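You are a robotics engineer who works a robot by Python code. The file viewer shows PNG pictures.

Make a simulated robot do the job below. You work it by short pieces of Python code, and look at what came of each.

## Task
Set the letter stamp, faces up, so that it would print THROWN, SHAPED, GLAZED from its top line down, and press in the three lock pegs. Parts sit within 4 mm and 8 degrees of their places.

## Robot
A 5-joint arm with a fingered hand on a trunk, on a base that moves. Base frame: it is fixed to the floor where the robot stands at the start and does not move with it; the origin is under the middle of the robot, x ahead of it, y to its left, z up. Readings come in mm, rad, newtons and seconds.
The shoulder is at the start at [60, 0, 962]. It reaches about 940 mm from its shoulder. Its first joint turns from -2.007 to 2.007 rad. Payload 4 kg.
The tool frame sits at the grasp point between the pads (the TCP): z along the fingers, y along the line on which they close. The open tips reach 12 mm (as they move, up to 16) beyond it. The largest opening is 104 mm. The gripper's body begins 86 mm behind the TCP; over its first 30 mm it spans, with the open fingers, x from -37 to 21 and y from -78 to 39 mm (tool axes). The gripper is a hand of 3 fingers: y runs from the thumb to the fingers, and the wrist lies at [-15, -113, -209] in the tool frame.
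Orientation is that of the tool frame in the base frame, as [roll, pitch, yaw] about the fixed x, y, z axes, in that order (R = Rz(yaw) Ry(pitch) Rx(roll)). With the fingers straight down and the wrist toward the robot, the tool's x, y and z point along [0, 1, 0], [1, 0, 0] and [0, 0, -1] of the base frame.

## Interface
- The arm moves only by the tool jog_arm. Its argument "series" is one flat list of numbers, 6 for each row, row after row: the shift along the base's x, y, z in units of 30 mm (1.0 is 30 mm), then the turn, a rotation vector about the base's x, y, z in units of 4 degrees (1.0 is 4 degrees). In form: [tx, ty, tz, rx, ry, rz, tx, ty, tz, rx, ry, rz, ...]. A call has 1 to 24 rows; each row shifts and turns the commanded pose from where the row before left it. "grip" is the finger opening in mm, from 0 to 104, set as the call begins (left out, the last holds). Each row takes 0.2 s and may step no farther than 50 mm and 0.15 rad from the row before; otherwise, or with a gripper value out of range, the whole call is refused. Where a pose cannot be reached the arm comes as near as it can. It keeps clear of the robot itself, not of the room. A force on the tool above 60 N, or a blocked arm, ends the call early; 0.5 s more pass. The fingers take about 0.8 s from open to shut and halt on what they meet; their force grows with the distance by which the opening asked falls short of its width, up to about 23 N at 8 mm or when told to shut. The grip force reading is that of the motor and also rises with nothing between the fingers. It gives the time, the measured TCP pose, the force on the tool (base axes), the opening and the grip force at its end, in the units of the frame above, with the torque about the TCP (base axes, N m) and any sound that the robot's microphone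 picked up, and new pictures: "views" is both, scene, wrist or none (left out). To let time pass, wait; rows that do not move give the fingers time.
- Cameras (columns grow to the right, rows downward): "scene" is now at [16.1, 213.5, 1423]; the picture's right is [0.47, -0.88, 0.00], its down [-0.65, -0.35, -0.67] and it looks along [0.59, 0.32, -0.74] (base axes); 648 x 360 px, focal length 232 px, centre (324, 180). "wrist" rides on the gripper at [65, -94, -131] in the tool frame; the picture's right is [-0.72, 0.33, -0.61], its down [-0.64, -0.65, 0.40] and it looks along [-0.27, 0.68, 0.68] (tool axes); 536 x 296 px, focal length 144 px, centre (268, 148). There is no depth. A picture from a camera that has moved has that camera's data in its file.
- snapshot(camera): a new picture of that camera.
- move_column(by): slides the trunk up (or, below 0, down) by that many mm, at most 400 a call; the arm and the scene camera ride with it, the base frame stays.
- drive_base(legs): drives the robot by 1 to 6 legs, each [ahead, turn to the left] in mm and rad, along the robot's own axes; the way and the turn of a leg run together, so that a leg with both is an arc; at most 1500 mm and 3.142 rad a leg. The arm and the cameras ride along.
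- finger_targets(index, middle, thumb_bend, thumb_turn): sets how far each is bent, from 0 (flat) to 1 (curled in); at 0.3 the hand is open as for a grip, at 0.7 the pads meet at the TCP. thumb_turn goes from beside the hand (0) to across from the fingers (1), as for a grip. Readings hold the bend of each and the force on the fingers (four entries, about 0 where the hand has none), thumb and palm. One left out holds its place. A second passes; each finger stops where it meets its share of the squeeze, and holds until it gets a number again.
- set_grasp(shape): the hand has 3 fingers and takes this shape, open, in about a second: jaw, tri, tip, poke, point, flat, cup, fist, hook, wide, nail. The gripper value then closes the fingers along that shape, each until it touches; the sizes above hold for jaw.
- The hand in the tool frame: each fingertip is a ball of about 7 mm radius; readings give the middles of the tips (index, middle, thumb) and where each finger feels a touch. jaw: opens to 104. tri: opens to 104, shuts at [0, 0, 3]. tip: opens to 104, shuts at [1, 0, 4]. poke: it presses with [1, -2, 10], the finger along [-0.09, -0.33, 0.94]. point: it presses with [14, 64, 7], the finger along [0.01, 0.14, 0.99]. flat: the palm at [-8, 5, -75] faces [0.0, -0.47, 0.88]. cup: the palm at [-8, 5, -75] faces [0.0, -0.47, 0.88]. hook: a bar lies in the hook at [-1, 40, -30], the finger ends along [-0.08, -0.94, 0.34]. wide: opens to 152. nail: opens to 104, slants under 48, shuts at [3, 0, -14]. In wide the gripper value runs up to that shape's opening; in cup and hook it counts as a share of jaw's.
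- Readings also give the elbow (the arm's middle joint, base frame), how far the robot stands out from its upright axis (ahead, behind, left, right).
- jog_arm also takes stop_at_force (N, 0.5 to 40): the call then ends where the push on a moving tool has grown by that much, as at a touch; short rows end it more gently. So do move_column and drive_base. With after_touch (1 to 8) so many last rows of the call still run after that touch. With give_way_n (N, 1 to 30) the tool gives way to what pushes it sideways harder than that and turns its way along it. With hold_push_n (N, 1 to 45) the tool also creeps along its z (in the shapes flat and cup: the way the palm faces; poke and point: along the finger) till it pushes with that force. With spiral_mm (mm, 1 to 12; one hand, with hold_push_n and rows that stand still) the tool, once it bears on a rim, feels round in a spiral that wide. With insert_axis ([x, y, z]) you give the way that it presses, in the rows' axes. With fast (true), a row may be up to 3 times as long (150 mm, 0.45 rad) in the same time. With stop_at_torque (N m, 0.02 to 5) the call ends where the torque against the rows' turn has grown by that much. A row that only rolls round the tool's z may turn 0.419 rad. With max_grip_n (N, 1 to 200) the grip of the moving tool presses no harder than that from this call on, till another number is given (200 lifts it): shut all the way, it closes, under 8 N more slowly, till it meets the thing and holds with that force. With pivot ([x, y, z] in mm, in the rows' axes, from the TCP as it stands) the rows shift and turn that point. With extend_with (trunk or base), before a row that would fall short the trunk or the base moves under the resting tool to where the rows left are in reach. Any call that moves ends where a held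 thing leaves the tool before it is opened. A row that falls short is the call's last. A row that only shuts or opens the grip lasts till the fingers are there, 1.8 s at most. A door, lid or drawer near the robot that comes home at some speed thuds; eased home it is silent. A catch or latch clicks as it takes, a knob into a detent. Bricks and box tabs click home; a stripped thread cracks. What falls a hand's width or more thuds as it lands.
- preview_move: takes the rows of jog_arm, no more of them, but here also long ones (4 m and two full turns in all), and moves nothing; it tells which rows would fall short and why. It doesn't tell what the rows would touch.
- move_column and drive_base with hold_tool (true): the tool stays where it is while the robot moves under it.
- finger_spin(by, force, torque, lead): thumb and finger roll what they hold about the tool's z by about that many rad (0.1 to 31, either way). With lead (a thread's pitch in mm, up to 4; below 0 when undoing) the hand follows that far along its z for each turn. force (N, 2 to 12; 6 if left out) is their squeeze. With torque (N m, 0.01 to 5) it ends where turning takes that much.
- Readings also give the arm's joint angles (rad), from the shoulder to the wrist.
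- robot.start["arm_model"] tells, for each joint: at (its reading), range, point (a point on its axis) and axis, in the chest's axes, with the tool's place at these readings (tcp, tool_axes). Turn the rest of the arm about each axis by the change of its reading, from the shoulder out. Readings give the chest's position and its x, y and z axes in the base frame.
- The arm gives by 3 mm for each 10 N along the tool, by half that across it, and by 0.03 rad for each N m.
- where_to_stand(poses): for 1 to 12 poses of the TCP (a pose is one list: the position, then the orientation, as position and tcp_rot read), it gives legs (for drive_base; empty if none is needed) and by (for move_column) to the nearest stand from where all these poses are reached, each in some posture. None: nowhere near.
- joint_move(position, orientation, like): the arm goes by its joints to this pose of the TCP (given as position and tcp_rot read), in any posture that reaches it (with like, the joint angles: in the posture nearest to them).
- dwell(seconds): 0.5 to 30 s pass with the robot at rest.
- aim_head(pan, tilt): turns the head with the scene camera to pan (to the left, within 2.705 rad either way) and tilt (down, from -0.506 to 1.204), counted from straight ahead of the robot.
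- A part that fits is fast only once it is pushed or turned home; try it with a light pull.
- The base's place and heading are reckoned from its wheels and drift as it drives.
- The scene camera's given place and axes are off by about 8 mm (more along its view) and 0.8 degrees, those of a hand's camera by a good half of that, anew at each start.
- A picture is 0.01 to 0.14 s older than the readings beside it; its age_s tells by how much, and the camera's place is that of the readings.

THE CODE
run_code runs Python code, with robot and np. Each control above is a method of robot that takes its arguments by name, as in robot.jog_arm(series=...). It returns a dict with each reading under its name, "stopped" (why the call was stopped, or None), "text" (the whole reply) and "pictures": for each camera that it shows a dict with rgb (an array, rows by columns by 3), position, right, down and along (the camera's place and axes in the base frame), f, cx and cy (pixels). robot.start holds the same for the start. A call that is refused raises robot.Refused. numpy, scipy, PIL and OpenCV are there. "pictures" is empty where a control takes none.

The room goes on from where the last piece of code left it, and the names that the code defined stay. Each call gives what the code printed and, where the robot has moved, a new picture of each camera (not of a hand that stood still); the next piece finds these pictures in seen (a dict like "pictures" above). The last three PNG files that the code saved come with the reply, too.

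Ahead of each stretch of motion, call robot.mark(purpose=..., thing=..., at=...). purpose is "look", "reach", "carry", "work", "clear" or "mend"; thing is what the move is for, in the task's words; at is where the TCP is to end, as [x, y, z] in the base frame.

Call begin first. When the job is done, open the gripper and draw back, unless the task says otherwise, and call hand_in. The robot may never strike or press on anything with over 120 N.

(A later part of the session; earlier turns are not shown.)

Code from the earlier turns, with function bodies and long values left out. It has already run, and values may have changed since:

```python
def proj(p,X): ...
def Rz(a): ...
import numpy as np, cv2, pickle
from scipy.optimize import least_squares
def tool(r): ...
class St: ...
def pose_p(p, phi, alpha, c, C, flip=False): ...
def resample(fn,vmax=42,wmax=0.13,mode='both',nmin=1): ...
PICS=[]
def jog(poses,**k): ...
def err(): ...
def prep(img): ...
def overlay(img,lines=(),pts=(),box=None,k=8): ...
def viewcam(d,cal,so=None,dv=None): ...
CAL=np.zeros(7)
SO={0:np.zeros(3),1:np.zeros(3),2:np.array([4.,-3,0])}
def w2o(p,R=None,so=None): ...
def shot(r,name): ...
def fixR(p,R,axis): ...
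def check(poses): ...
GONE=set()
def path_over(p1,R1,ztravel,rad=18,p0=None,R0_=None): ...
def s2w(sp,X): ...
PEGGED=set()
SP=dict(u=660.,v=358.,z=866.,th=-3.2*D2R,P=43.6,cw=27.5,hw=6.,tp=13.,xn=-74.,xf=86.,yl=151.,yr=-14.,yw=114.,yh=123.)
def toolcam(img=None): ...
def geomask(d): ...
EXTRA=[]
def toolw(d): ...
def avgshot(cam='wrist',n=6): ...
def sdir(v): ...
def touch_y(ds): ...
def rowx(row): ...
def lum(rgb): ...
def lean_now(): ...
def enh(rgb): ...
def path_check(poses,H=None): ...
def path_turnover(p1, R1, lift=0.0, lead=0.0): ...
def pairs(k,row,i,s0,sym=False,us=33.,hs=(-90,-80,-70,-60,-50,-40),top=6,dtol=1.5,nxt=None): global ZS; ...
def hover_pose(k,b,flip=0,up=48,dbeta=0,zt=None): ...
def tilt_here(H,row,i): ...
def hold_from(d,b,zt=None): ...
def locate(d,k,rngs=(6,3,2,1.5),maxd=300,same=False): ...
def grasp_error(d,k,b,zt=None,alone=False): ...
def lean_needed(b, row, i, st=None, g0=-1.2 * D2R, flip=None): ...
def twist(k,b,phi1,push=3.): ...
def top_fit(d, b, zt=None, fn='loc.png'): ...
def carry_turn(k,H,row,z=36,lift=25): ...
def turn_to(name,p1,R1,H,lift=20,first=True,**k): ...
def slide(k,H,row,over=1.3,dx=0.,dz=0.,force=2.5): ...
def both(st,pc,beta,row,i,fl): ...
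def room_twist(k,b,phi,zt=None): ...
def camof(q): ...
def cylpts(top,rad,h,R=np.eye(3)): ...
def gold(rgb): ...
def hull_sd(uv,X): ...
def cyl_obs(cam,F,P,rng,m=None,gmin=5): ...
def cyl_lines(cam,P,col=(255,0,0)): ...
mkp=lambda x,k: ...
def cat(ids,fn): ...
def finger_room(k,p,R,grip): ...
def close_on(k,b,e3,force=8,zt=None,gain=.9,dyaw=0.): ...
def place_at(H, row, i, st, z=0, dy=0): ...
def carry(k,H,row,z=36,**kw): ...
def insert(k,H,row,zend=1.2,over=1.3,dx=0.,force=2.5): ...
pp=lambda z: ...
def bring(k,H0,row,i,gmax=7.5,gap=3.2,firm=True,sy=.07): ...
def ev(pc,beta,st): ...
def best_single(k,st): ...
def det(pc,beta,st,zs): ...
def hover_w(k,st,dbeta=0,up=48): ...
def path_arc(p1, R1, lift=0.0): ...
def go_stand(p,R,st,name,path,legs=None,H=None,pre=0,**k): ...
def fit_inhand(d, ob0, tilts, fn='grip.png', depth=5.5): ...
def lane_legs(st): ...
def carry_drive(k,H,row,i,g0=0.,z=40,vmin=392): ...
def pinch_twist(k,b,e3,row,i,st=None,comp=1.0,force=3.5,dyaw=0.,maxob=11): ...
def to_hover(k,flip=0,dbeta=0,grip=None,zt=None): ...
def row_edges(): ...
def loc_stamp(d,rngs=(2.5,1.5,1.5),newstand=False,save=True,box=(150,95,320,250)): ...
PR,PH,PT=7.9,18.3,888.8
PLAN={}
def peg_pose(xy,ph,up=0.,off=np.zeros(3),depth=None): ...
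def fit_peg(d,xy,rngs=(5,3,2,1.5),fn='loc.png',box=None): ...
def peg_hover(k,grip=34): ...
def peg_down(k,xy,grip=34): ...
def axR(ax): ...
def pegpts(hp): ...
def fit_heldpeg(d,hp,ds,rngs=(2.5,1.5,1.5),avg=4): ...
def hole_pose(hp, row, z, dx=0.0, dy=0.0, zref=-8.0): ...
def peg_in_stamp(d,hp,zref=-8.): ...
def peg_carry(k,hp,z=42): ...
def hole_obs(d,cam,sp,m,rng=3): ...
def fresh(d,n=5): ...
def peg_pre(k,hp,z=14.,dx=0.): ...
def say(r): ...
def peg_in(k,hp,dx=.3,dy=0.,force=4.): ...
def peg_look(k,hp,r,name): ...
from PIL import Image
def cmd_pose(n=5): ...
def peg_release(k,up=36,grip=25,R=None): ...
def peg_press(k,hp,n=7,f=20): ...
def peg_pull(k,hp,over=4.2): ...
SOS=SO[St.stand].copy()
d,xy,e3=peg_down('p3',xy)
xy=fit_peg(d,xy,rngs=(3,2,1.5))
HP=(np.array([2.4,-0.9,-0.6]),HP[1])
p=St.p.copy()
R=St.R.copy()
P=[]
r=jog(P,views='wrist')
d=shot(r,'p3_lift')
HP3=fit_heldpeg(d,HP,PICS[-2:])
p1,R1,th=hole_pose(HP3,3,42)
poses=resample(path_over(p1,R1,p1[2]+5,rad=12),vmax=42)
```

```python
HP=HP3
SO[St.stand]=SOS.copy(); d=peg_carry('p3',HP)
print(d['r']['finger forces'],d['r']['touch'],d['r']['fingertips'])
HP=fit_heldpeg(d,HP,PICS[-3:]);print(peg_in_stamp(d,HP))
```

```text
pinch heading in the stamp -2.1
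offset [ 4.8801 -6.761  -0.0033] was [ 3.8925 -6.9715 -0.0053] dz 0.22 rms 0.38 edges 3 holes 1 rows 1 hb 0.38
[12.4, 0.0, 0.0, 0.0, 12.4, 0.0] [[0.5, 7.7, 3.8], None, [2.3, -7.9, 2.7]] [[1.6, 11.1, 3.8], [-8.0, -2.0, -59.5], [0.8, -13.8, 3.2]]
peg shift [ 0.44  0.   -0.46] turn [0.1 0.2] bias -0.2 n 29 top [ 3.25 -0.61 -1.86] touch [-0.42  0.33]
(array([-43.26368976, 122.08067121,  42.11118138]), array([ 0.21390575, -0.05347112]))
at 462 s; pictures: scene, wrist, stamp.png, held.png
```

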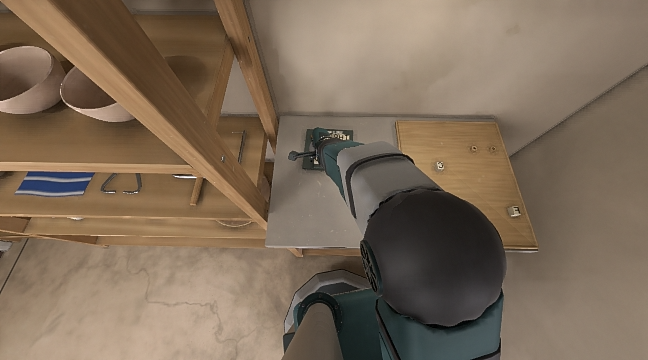

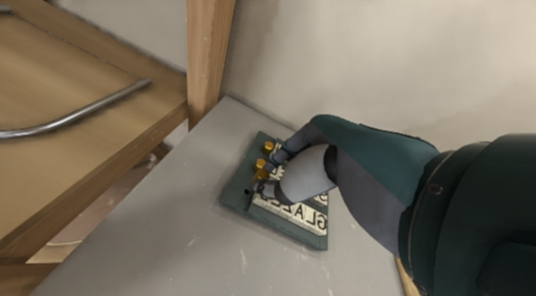

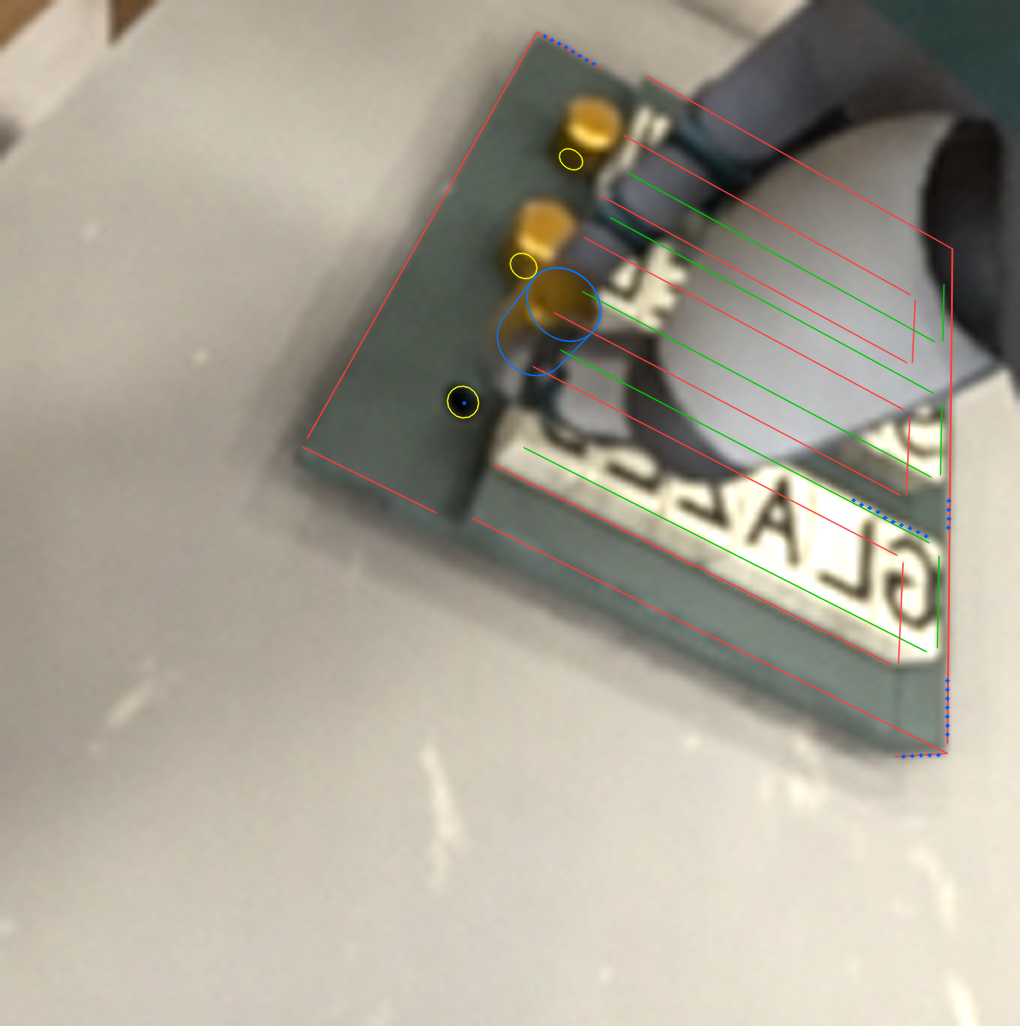

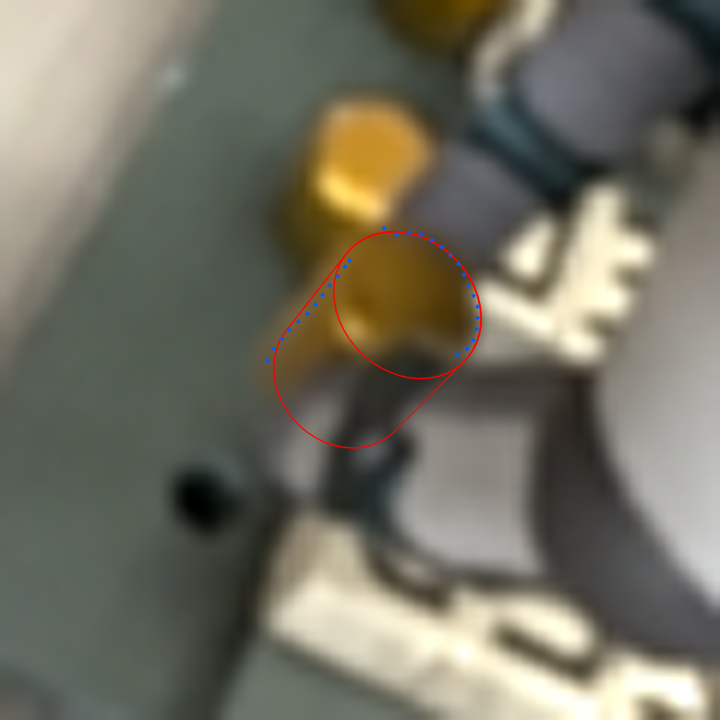

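```python
HP=((HP[0]+HP3[0])/2,(HP[1]+HP3[1])/np.linalg.norm(HP[1]+HP3[1]))
SO3=SO[St.stand].copy()
d,HP=peg_pre('p3',HP,z=14.5,dx=.8)
def fit_setpeg(d,row,fn=None):
    # where a seated peg reads in the stamp, seen from this picture
    cam=viewcam(d,CAL,SO[d['stand']] if 'so' not in d else d['so'],d['dv']);rgb=d['pics']['wrist']['rgb'];F=prep(gold(rgb));m=geomask(d);x=np.zeros(3)
    P=lambda z:cylpts(s2w(SP,[rowx(row)+z[0],SP['yh']+z[1],PH]),PR,PH)
    for rng in (3,2,1.5):
        X=cyl_obs(cam,F,P(x),rng,m)
        o=least_squares(lambda z:np.r_[hull_sd(proj(cam,P(z)),X)-z[2],z*[.05,.05,2]],x,loss='soft_l1',f_scale=.3);x=o.x
    uv=proj(cam,s2w(SP,[rowx(row),SP['yh'],9]))
    if fn: Image.fromarray(overlay(np.clip(rgb*1.5,0,255).astype(np.uint8),cyl_lines(cam,P(x)),X,(uv[0]-25,uv[1]-25,uv[0]+25,uv[1]+25),12)).save(fn)
    return x.round(2),len(X)
print(fit_setpeg(d,2,'set.png'),fit_setpeg(d,1))
```

```text
read-cmd [ 1.4  0.  -0.2] [ 0.0005 -0.0015  0.0009] fk-cmd [0.9 0.5 0.5] [ 0.0017 -0.0025 -0.0002]
offset [ 5.0524 -6.7647 -0.0012] was [ 4.8801 -6.761  -0.0033] dz -0.41 rms 0.41 edges 3 holes 0 rows 2 hb 0.24
peg shift [ 0.19 -0.03 -0.28] turn [0.2 0.1] bias 0.07 n 33 top [ 3.22 -0.62 -1.91] touch [-0.19  0.3 ]
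peg at [-42.4 125.   14.4] [ 0.1 -0.2] F [ 0.13  0.06 -0.8 ] [12.4, 0.0, 0.1, 0.1, 12.5, 0.0] [[1.9, 8.9, 3.7], None, [2.1, -7.9, 2.9]]
(array([ 0.67, -0.33,  0.07]), 18) (array([ 1.06,  0.46, -0.14]), 27)
at 463 s; pictures: scene, wrist, stamp.png, held.png, set.png
```

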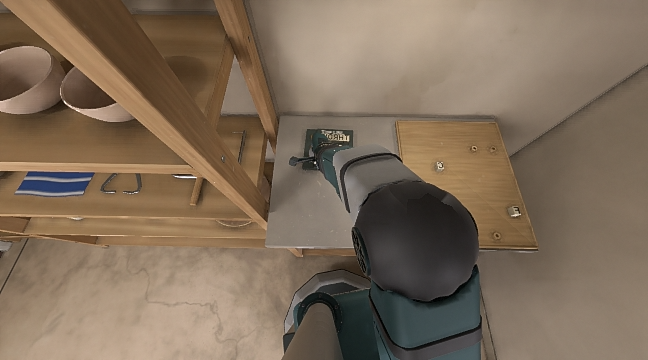

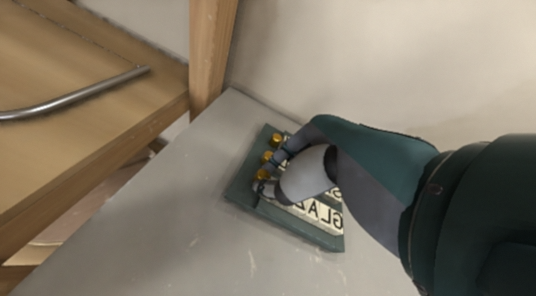

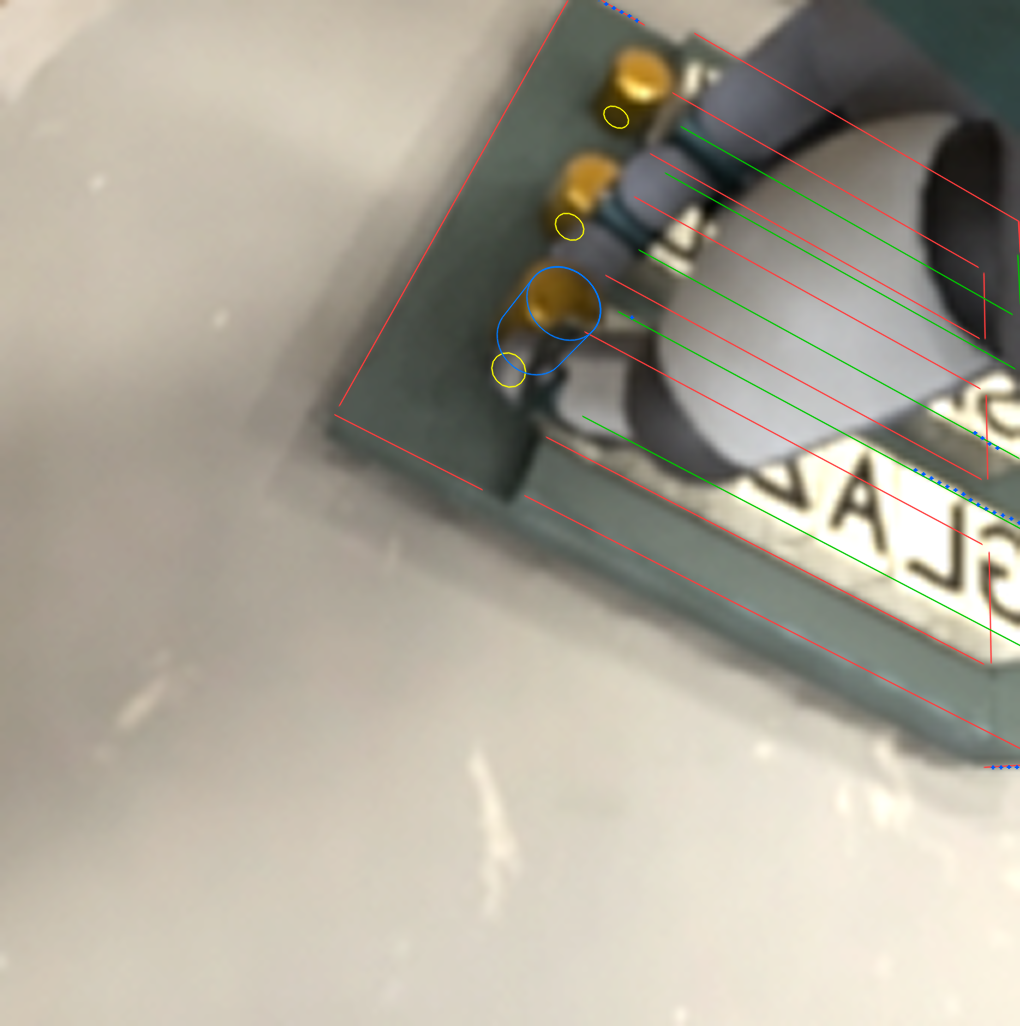

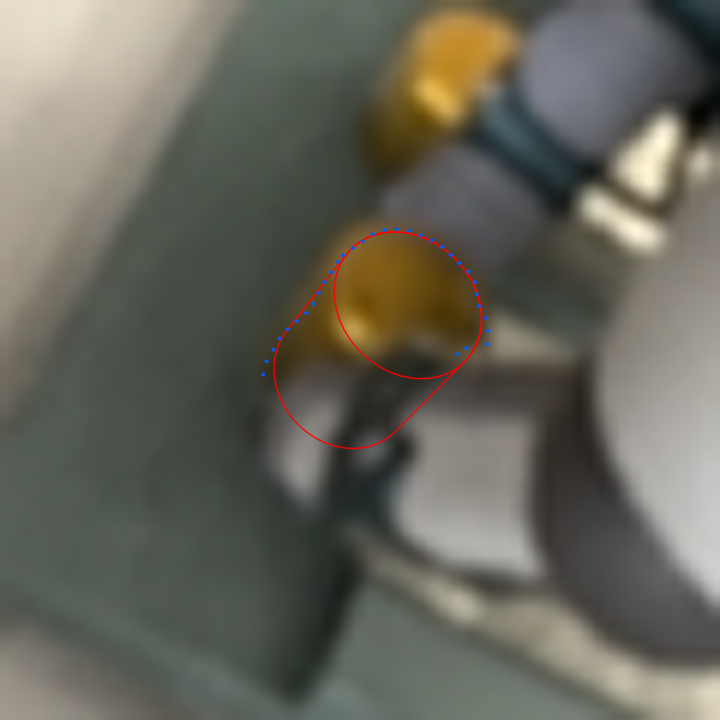

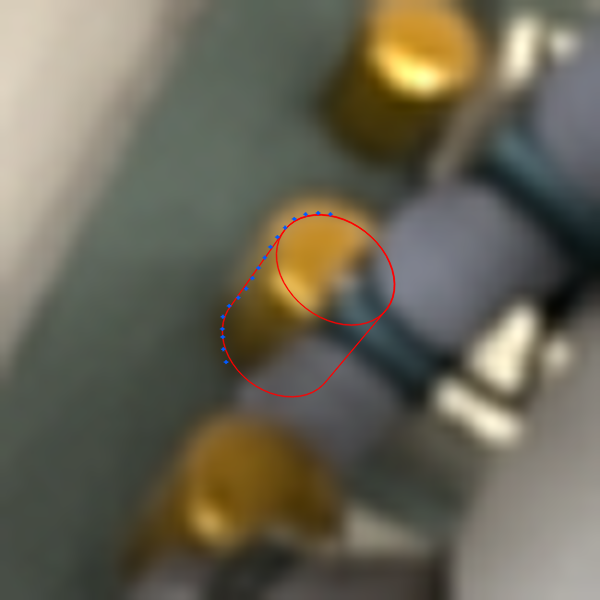

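```python
d,x=peg_in('p3',HP,dx=.8,dy=-.2)
print(d['r']['stopped'],d['r']['position'])
HPn=fit_heldpeg(d,HP,PICS[-2:],avg=4);print(peg_in_stamp(d,HPn),fit_setpeg(d,2),fit_setpeg(d,1))
```

```text
!! stopped in row 6: the force on the tool changed by as much as was asked; the commanded pose now lies on the row's line, as far along as the tool got ["stopped in row 6: the force on the tool changed by as much as was asked; the commanded pose now lies on the row's line, as far along as the tool got"]
offset [ 5.956  -6.5949  0.0005] was [ 5.0524 -6.7647 -0.0012] dz -0.25 rms 0.3 edges 3 holes 0 rows 1 hb 0.36
peg at [-42.8 125.5   6.3] [ 0.1 -0.1] F [ 0.92 -0.09 -0.5 ] M [-0.01, -0.07, 0.01] [13.2, 0.0, 0.0, 0.1, 12.6, 0.0] [[0.8, 8.4, 3.8], None, [1.4, -7.1, 2.7]] ["stopped in row 6: the force on the tool changed by as much as was asked; the commanded pose now lies on the row's line, as far along as the tool got"]
stopped in row 6: the force on the tool changed by as much as was asked; the commanded pose now lies on the row's line, as far along as the tool got [393.5, 680.8, 889.8]
peg shift [0.09 0.35 0.48] turn [ 0.2 -0.1] bias -0.11 n 33 top [ 3.32 -0.26 -1.42] touch [0.58 0.38]
(array([-42.45835684, 125.60974671,   5.86082303]), array([ 0.21508482, -0.00874543])) (array([0.75, 0.63, 0.04]), 19) (array([ 1.35,  0.94, -0.18]), 29)
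at 465 s; pictures: scene, wrist, stamp.png, held.png
```

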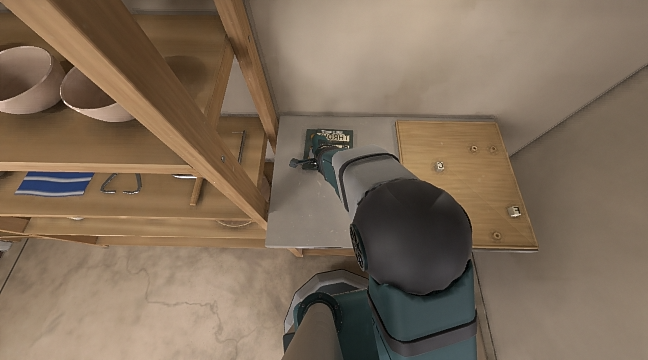

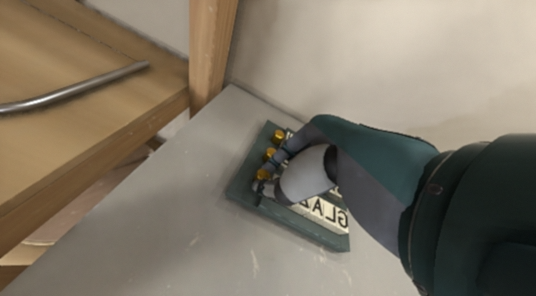

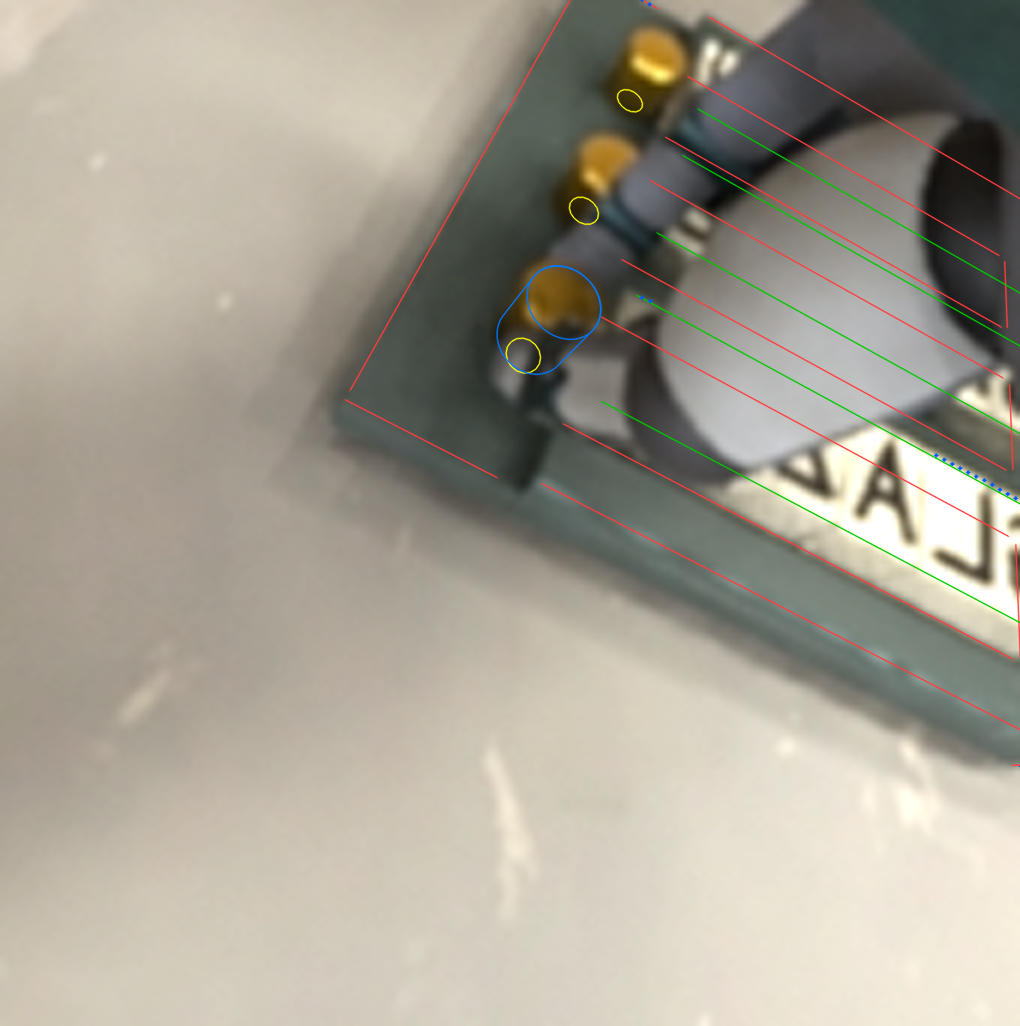

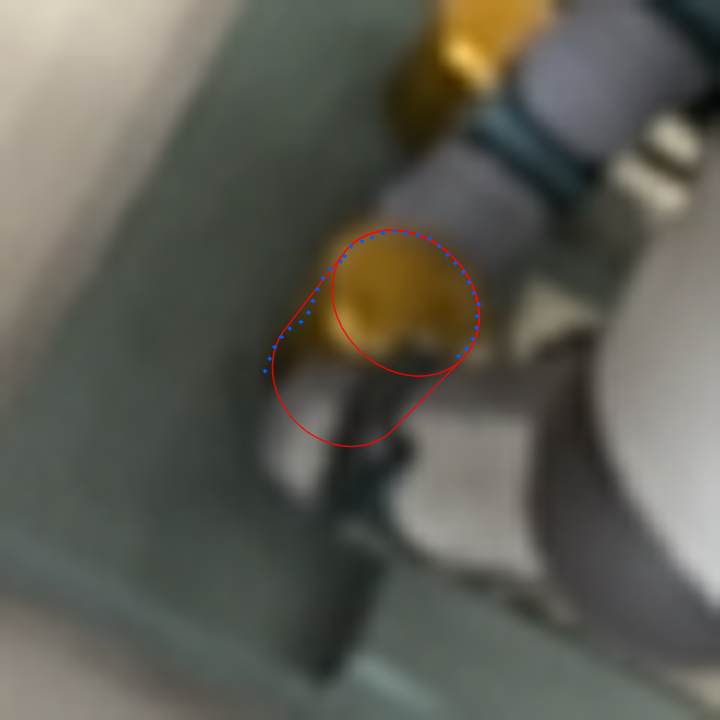

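```python
HP=HPn
r,HP=peg_press('p3',HP)
```

```text
dz -7.6 F [-1.8, -2.4, 17.8] [[0.8, 10.9, 3.7], [-8.0, -2.0, -59.5], [0.7, -13.8, 3.3]] ['heard: snap']
offset [ 4.893  -6.8357 -0.0025] was [ 5.956  -6.5949  0.0005] dz -0.08 rms 0.25 edges 3 holes 0 rows 1 hb 0.35
peg at [-41.5 125.   -2.5] [-0.2 -0.2] F [-0.15 -1.32 11.1 ] M [0.04, 0.0, 0.05] [15.6, 0.0, 0.0, 0.0, 18.2, 0.1] [[0.6, 8.2, 4.0], None, [2.3, -9.2, 3.0]] ['heard: snap']
peg shift [-0.17 -0.07 -0.9 ] turn [0.  0.4] bias 0.13 n 32 top [ 3.11 -0.33 -2.34] touch [-0.5   0.49]
(array([-41.62763564, 124.71587712,  -1.69977454]), array([-0.22132189, -0.58372545]))
at 466 s; pictures: scene, wrist, stamp.png, held.png
```

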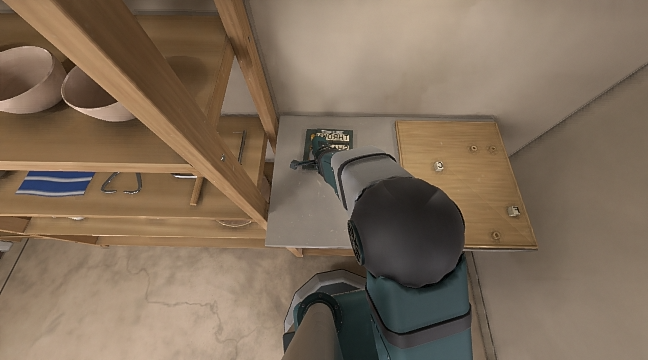

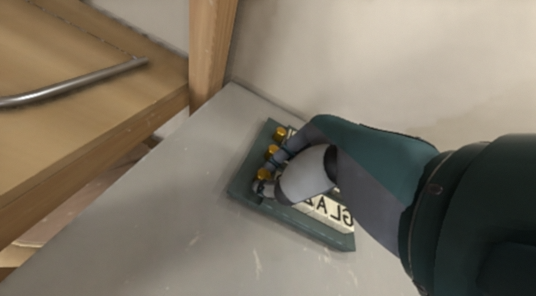

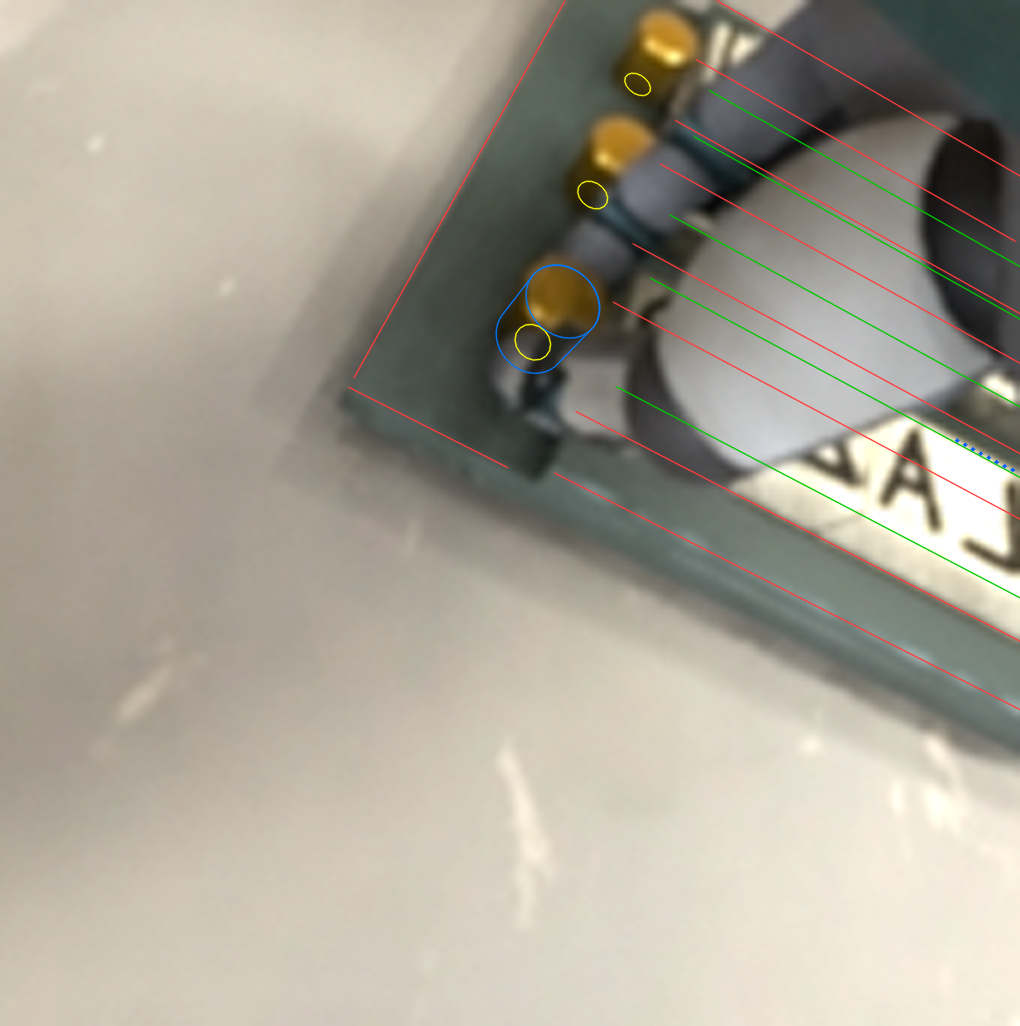

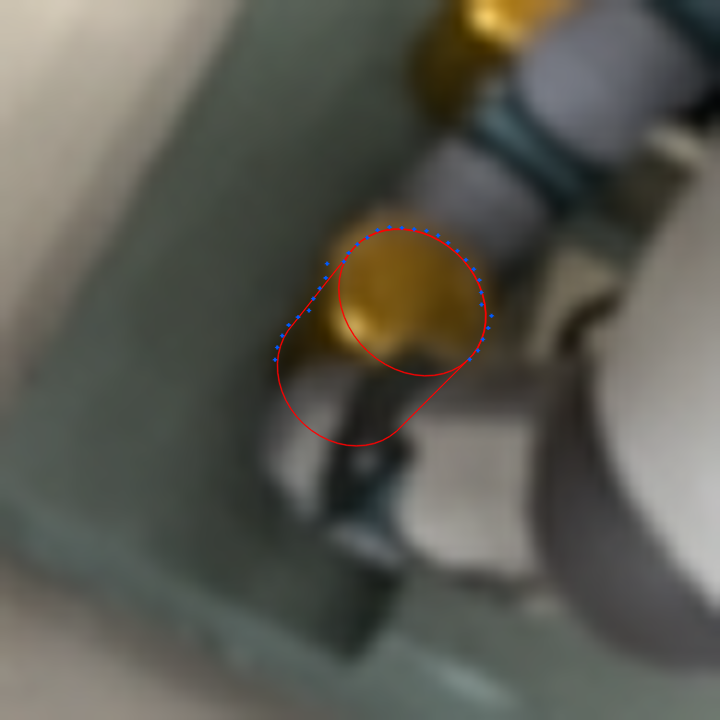

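```python
r,HP=peg_pull('p3',HP,over=4.5)
```

```text
cmd [393.4 681.4 872. ] meas [395.0, 680.0, 882.2] up 14.7
[394.6, 681.6, 885.1] [0.6, 0.1, -8.1] [0.98, -0.7, -7.32] []
offset [ 5.2652 -7.3227  0.0023] was [ 4.893  -6.8357 -0.0025] dz -0.09 rms 0.29 edges 3 holes 0 rows 1 hb 0.36
peg at [-42.5 125.3   1.5] [ 0.3 -0.4] F [ 0.71 -0.97 -7.32] M [-0.01, -0.03, 0.02] [11.8, 0.1, 0.0, 0.0, 11.6, 0.1] [[0.6, 7.8, 4.2], None, [0.3, -8.9, 2.5]] []
peg shift [-0.16 -0.99  0.38] turn [ 0.1 -0.1] bias -0.01 n 31 top [ 2.96 -1.3  -1.95] touch [-0.55  0.49]
(array([-43.56785256, 125.22471007,   1.09852339]), array([ 0.38741052, -0.26151242]))
at 467 s; pictures: scene, wrist, stamp.png, held.png
```

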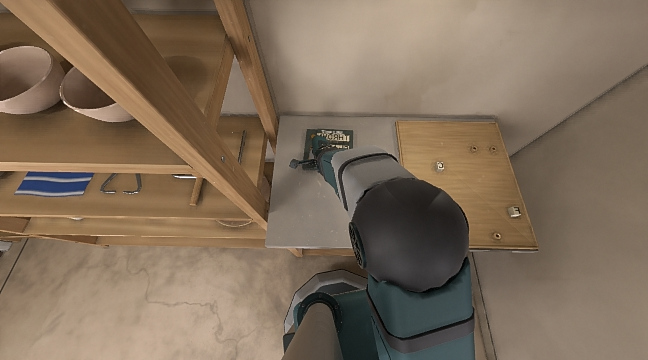

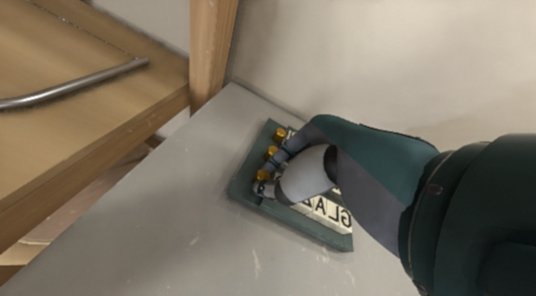

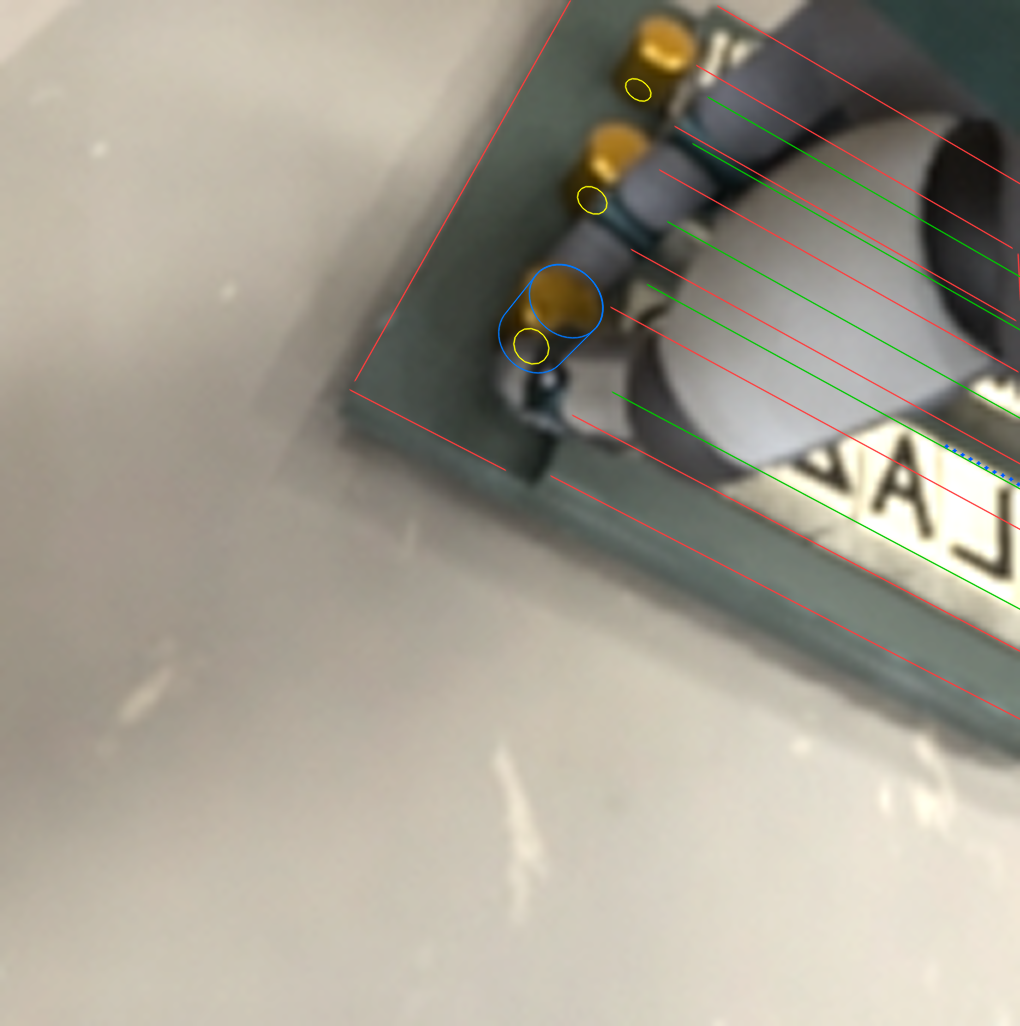

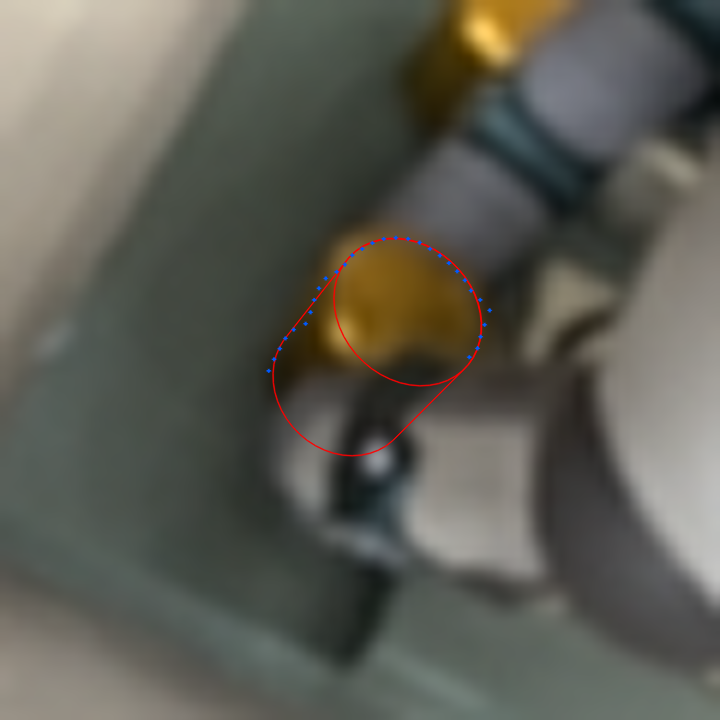

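```python
p0=St.p.copy();R0=St.R.copy()
w0=toolw(PICS[-1])[0];print(w0.round())
best=[]
for du,dv,dz in [(-70,-190,110),(-90,-170,100),(-60,-210,90),(-110,-200,120),(-40,-200,80)]:
    p1=w2o(w0+[du,dv,dz]);R1,_=pose_p(p1,PLAN['p3'][1],0,St.c,St.C)
    # project the stamp's corners into the hand camera
    ct=toolcam();C=np.array([w2o(s2w(SP,[x,y,21])) for x in(-60,60) for y in(-5,135)])
    uv=proj(ct,(C-p1)@R1);print((du,dv,dz),uv.round().tolist())
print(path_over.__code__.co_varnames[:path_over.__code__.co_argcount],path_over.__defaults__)
```

```text
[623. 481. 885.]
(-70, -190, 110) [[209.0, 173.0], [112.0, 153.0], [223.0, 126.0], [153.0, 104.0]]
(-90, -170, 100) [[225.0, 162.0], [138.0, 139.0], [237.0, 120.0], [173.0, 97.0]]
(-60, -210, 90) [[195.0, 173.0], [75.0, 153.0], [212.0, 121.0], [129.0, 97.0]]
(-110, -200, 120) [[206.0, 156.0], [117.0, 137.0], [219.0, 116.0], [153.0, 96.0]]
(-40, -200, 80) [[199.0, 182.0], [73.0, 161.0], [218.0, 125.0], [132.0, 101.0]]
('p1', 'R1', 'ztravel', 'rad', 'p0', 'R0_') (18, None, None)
at 467 s; pictures: none, as the robot has not moved
```

```python
p1=w2o(w0+[-70,-190,110]);R1,_=pose_p(p1,PLAN['p3'][1],0,St.c,St.C)
P=[]
for z in(-2.5,-2.5,0,7,20,38):
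    q=p0+[0,0,z];P.append((q,fixR(q,R0,sdir([1,0,0]))))
Q=resample(path_over(p1,R1,p1[2],rad=45,p0=P[-1][0],R0_=P[-1][1]),vmax=40,wmax=.12)
print(len(Q),[q[0].round().tolist() for q in Q]);A=path_check(P+Q);print(A[:,0].min(),check(P+Q))
assert check(P+Q) and A[:,0].min()>15 and len(P+Q)<=24
robot.mark(purpose='clear',thing='lock peg',at=p1.round().tolist())
r=jog(P+Q,grip=26,views='both');print(r['stopped'],r['position'],r['wrist_force'],r['finger forces'],r['width'],[l for l in r['text'].split('\n') if 'heard' in l]);err()
PEGGED.add(-1);EXTRA.append(cylpts(s2w(SP,[rowx(3),SP['yh'],PH]),PR,PH))
d=fresh(shot(r,'final'),8)
im=d['pics']['wrist']['rgb'];Image.fromarray(im[80:200,90:250]).resize((160*7,120*7),Image.BICUBIC).save('fw.png')
sc=avgshot('scene',8);Image.fromarray(np.clip(sc[118:180,292:364],0,255).astype(np.uint8)).resize((72*14,62*14),Image.BICUBIC).save('fs.png')
```

```text
10 [[395.0, 681.0, 932.0], [395.0, 681.0, 950.0], [395.0, 671.0, 974.0], [396.0, 639.0, 989.0], [397.0, 604.0, 994.0], [397.0, 568.0, 995.0], [398.0, 533.0, 995.0], [399.0, 506.0, 995.0], [399.0, 488.0, 995.0], [399.0, 479.0, 995.0]]
102.18376104537867 True
None [398.7, 480.6, 996.1] [-0.3, -0.7, 0.8] [0.1, 0.1, 0.0, 0.1, 0.0, 0.0] 28.9 []
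read-cmd [-0.5  1.5  1.2] [ 0.0016 -0.0035  0.0025] fk-cmd [-0.6  1.8  0.1] [ 0.2855 -0.0552  0.3004]
at 471 s; pictures: scene, wrist, fw.png, fs.png
```

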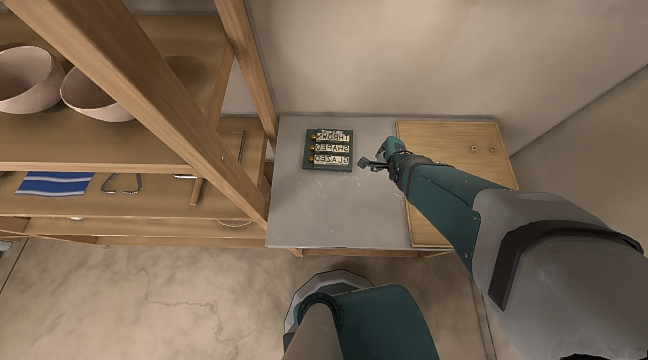

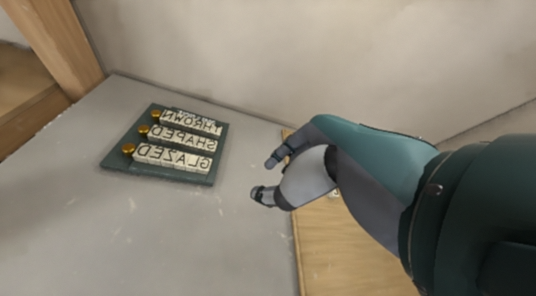

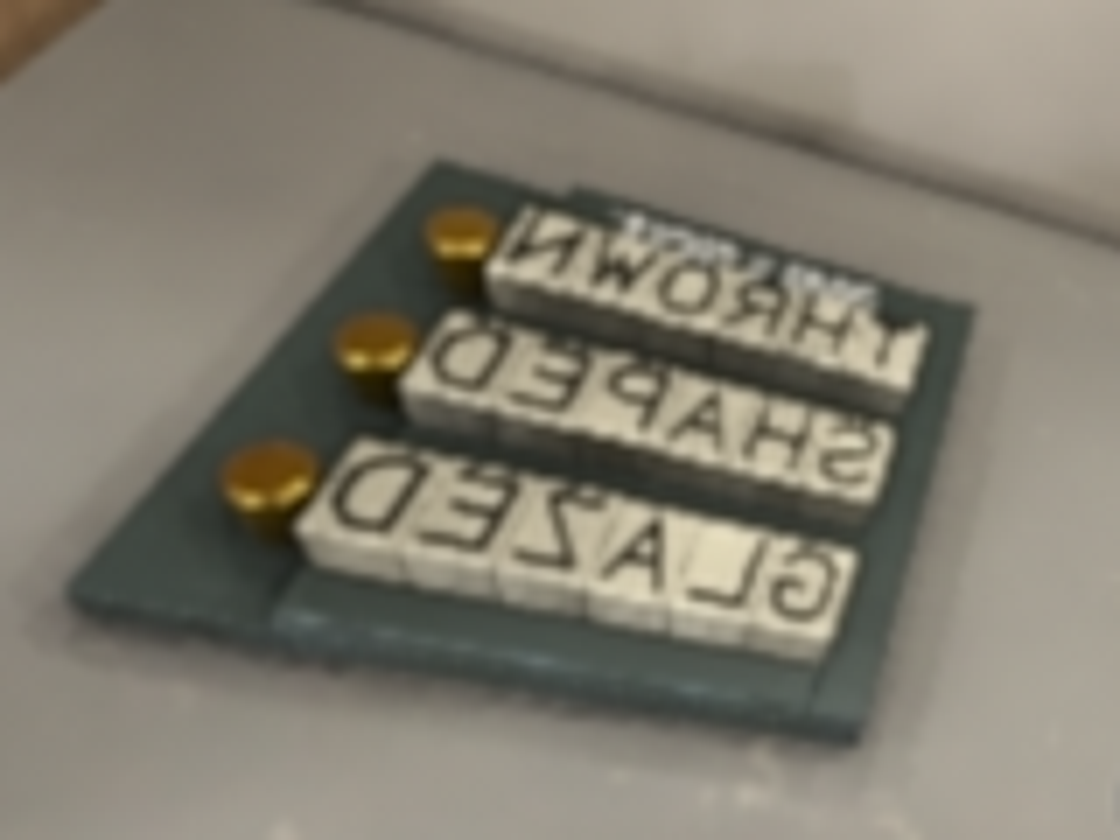

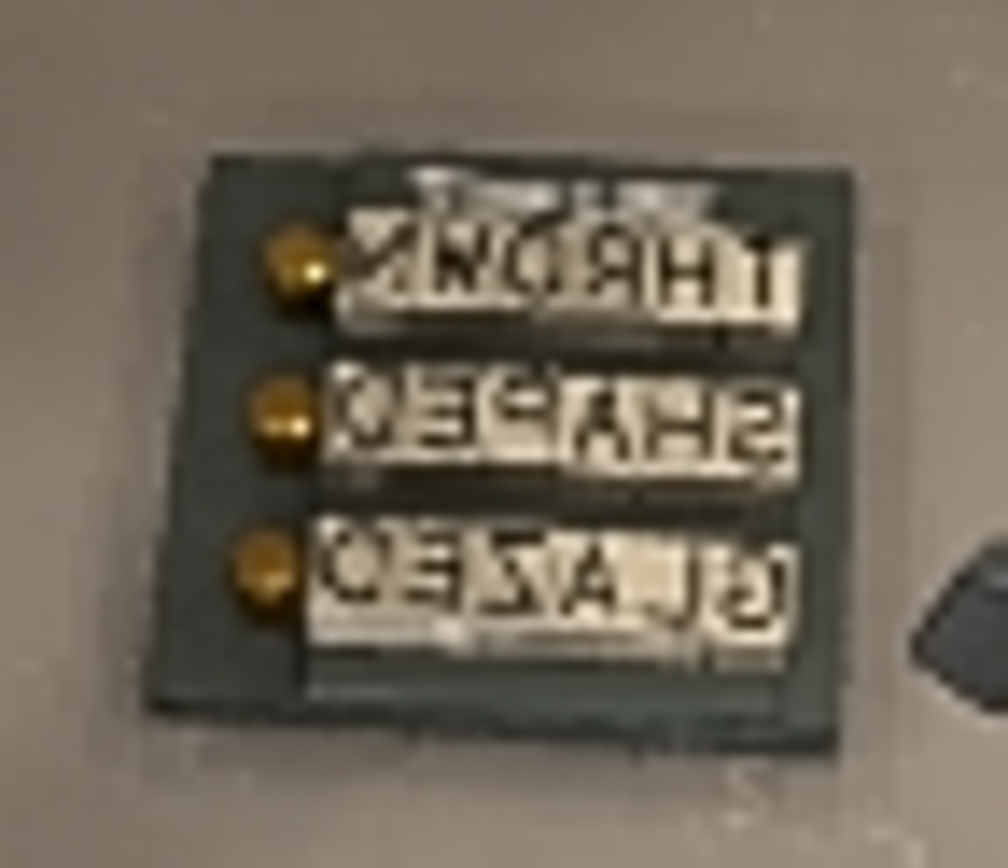

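```python
print(r['text'])
import cv2
# camera from the readings (this picture's own data), corrected on the stamp's outline
try:
    d['fp']=tool(r)[:2]
except Exception as e: print(e)
loc_stamp(d,rngs=(4,3,2,1.5),box=(90,80,250,200))
cam=viewcam(d,CAL,SO[d['stand']],d['dv']);rgb=d['pics']['wrist']['rgb'];F=prep(gold(rgb));m=np.zeros((296,536),bool)
for row in(1,2,3): print(row,fit_setpeg(d,row))
xs=np.arange(75,-75,-.2);ys=np.arange(-15,150,.2);X,Y=np.meshgrid(xs,ys,indexing='ij')
W=np.array([s2w(SP,[0,0,21.2])])+np.c_[X.ravel(),Y.ravel(),0*X.ravel()]@Rz(SP['th']).T
uv=proj(cam,W).reshape(*X.shape,2).astype(np.float32)
Image.fromarray(cv2.remap(np.clip(rgb*1.2,0,255).astype(np.uint8),uv[...,0]-.5,uv[...,1]-.5,cv2.INTER_CUBIC)).save('print.png')
```

```text
time_s: 471.1
position: [398.7, 480.6, 996.1]
tcp_rot: [3.138, -0.272, 1.553]
wrist_force: [-0.3, -0.7, 0.8]
moment: [-0.03, 0.03, 0.03]
width: 28.9
finger_force: 0.1
shape: tip
bend: [0.59, 0.93, 0.6, 1.0]
finger forces: [0.1, 0.1, 0.0, 0.1, 0.0, 0.0]
fingertips: [[0.1, 20.7, 2.3], [-8.8, -3.7, -46.7], [-0.6, -21.1, 3.0]]
joint angles: [-1.33, 0.333, 0.0, 2.161, 0.0, -0.047, 0.431]
elbow: [52.8, 338.3, 1451.0]
joints allow a turn about the tool's z of: [0.0, 0.0]
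trunk travel left (down, up): [-658.0, 332.0]
robot x, y, heading: [-120.1, 342.4, -1.006]
stands out: [286.0, 286.0, 554.0, 326.0]
chest position: [-118.2, 339.5, 1144.1]
chest axes: [[0.5341, -0.8454, 0.0001], [0.8454, 0.5341, -0.0002], [0.0002, 0.0002, 1.0]]
head pan, tilt: [1.4, 1.15]
offset [ 4.3905 -6.2004 -0.0033] was [ 5.2652 -7.3227  0.0023] dz -0.29 rms 0.21 edges 4 holes 0 rows 4 hb 0.33
1 (array([ 0.92,  0.57, -0.1 ]), 27)
2 (array([ 0.64,  0.51, -0.09]), 32)
3 (array([ 0.78,  1.2 , -0.09]), 36)
at 471 s; pictures: stamp.png, print.png
```

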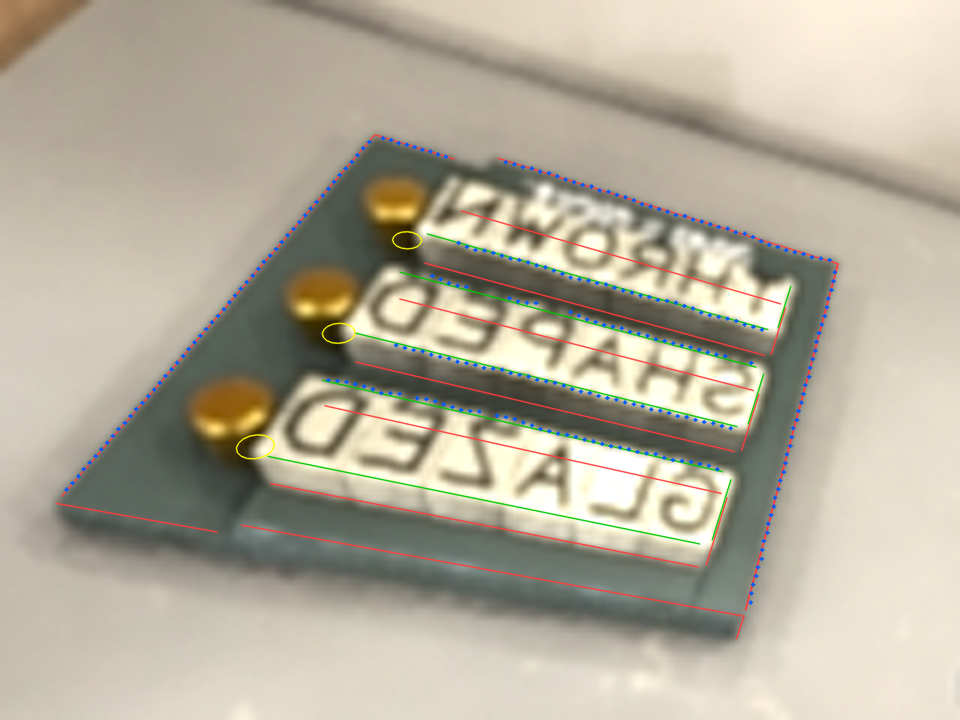

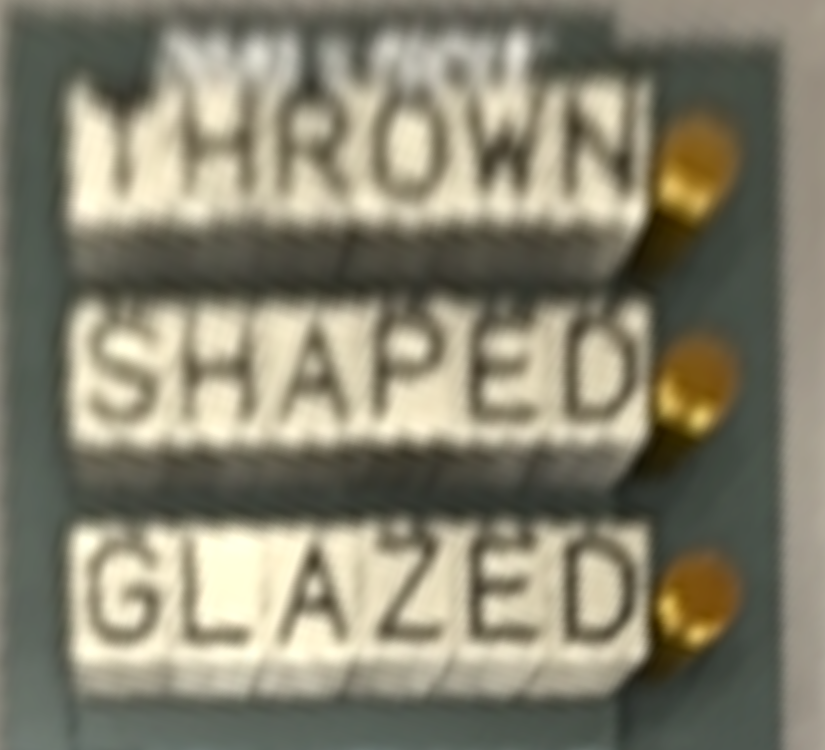

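Request:
hand_in()

```text
Handed in.
```

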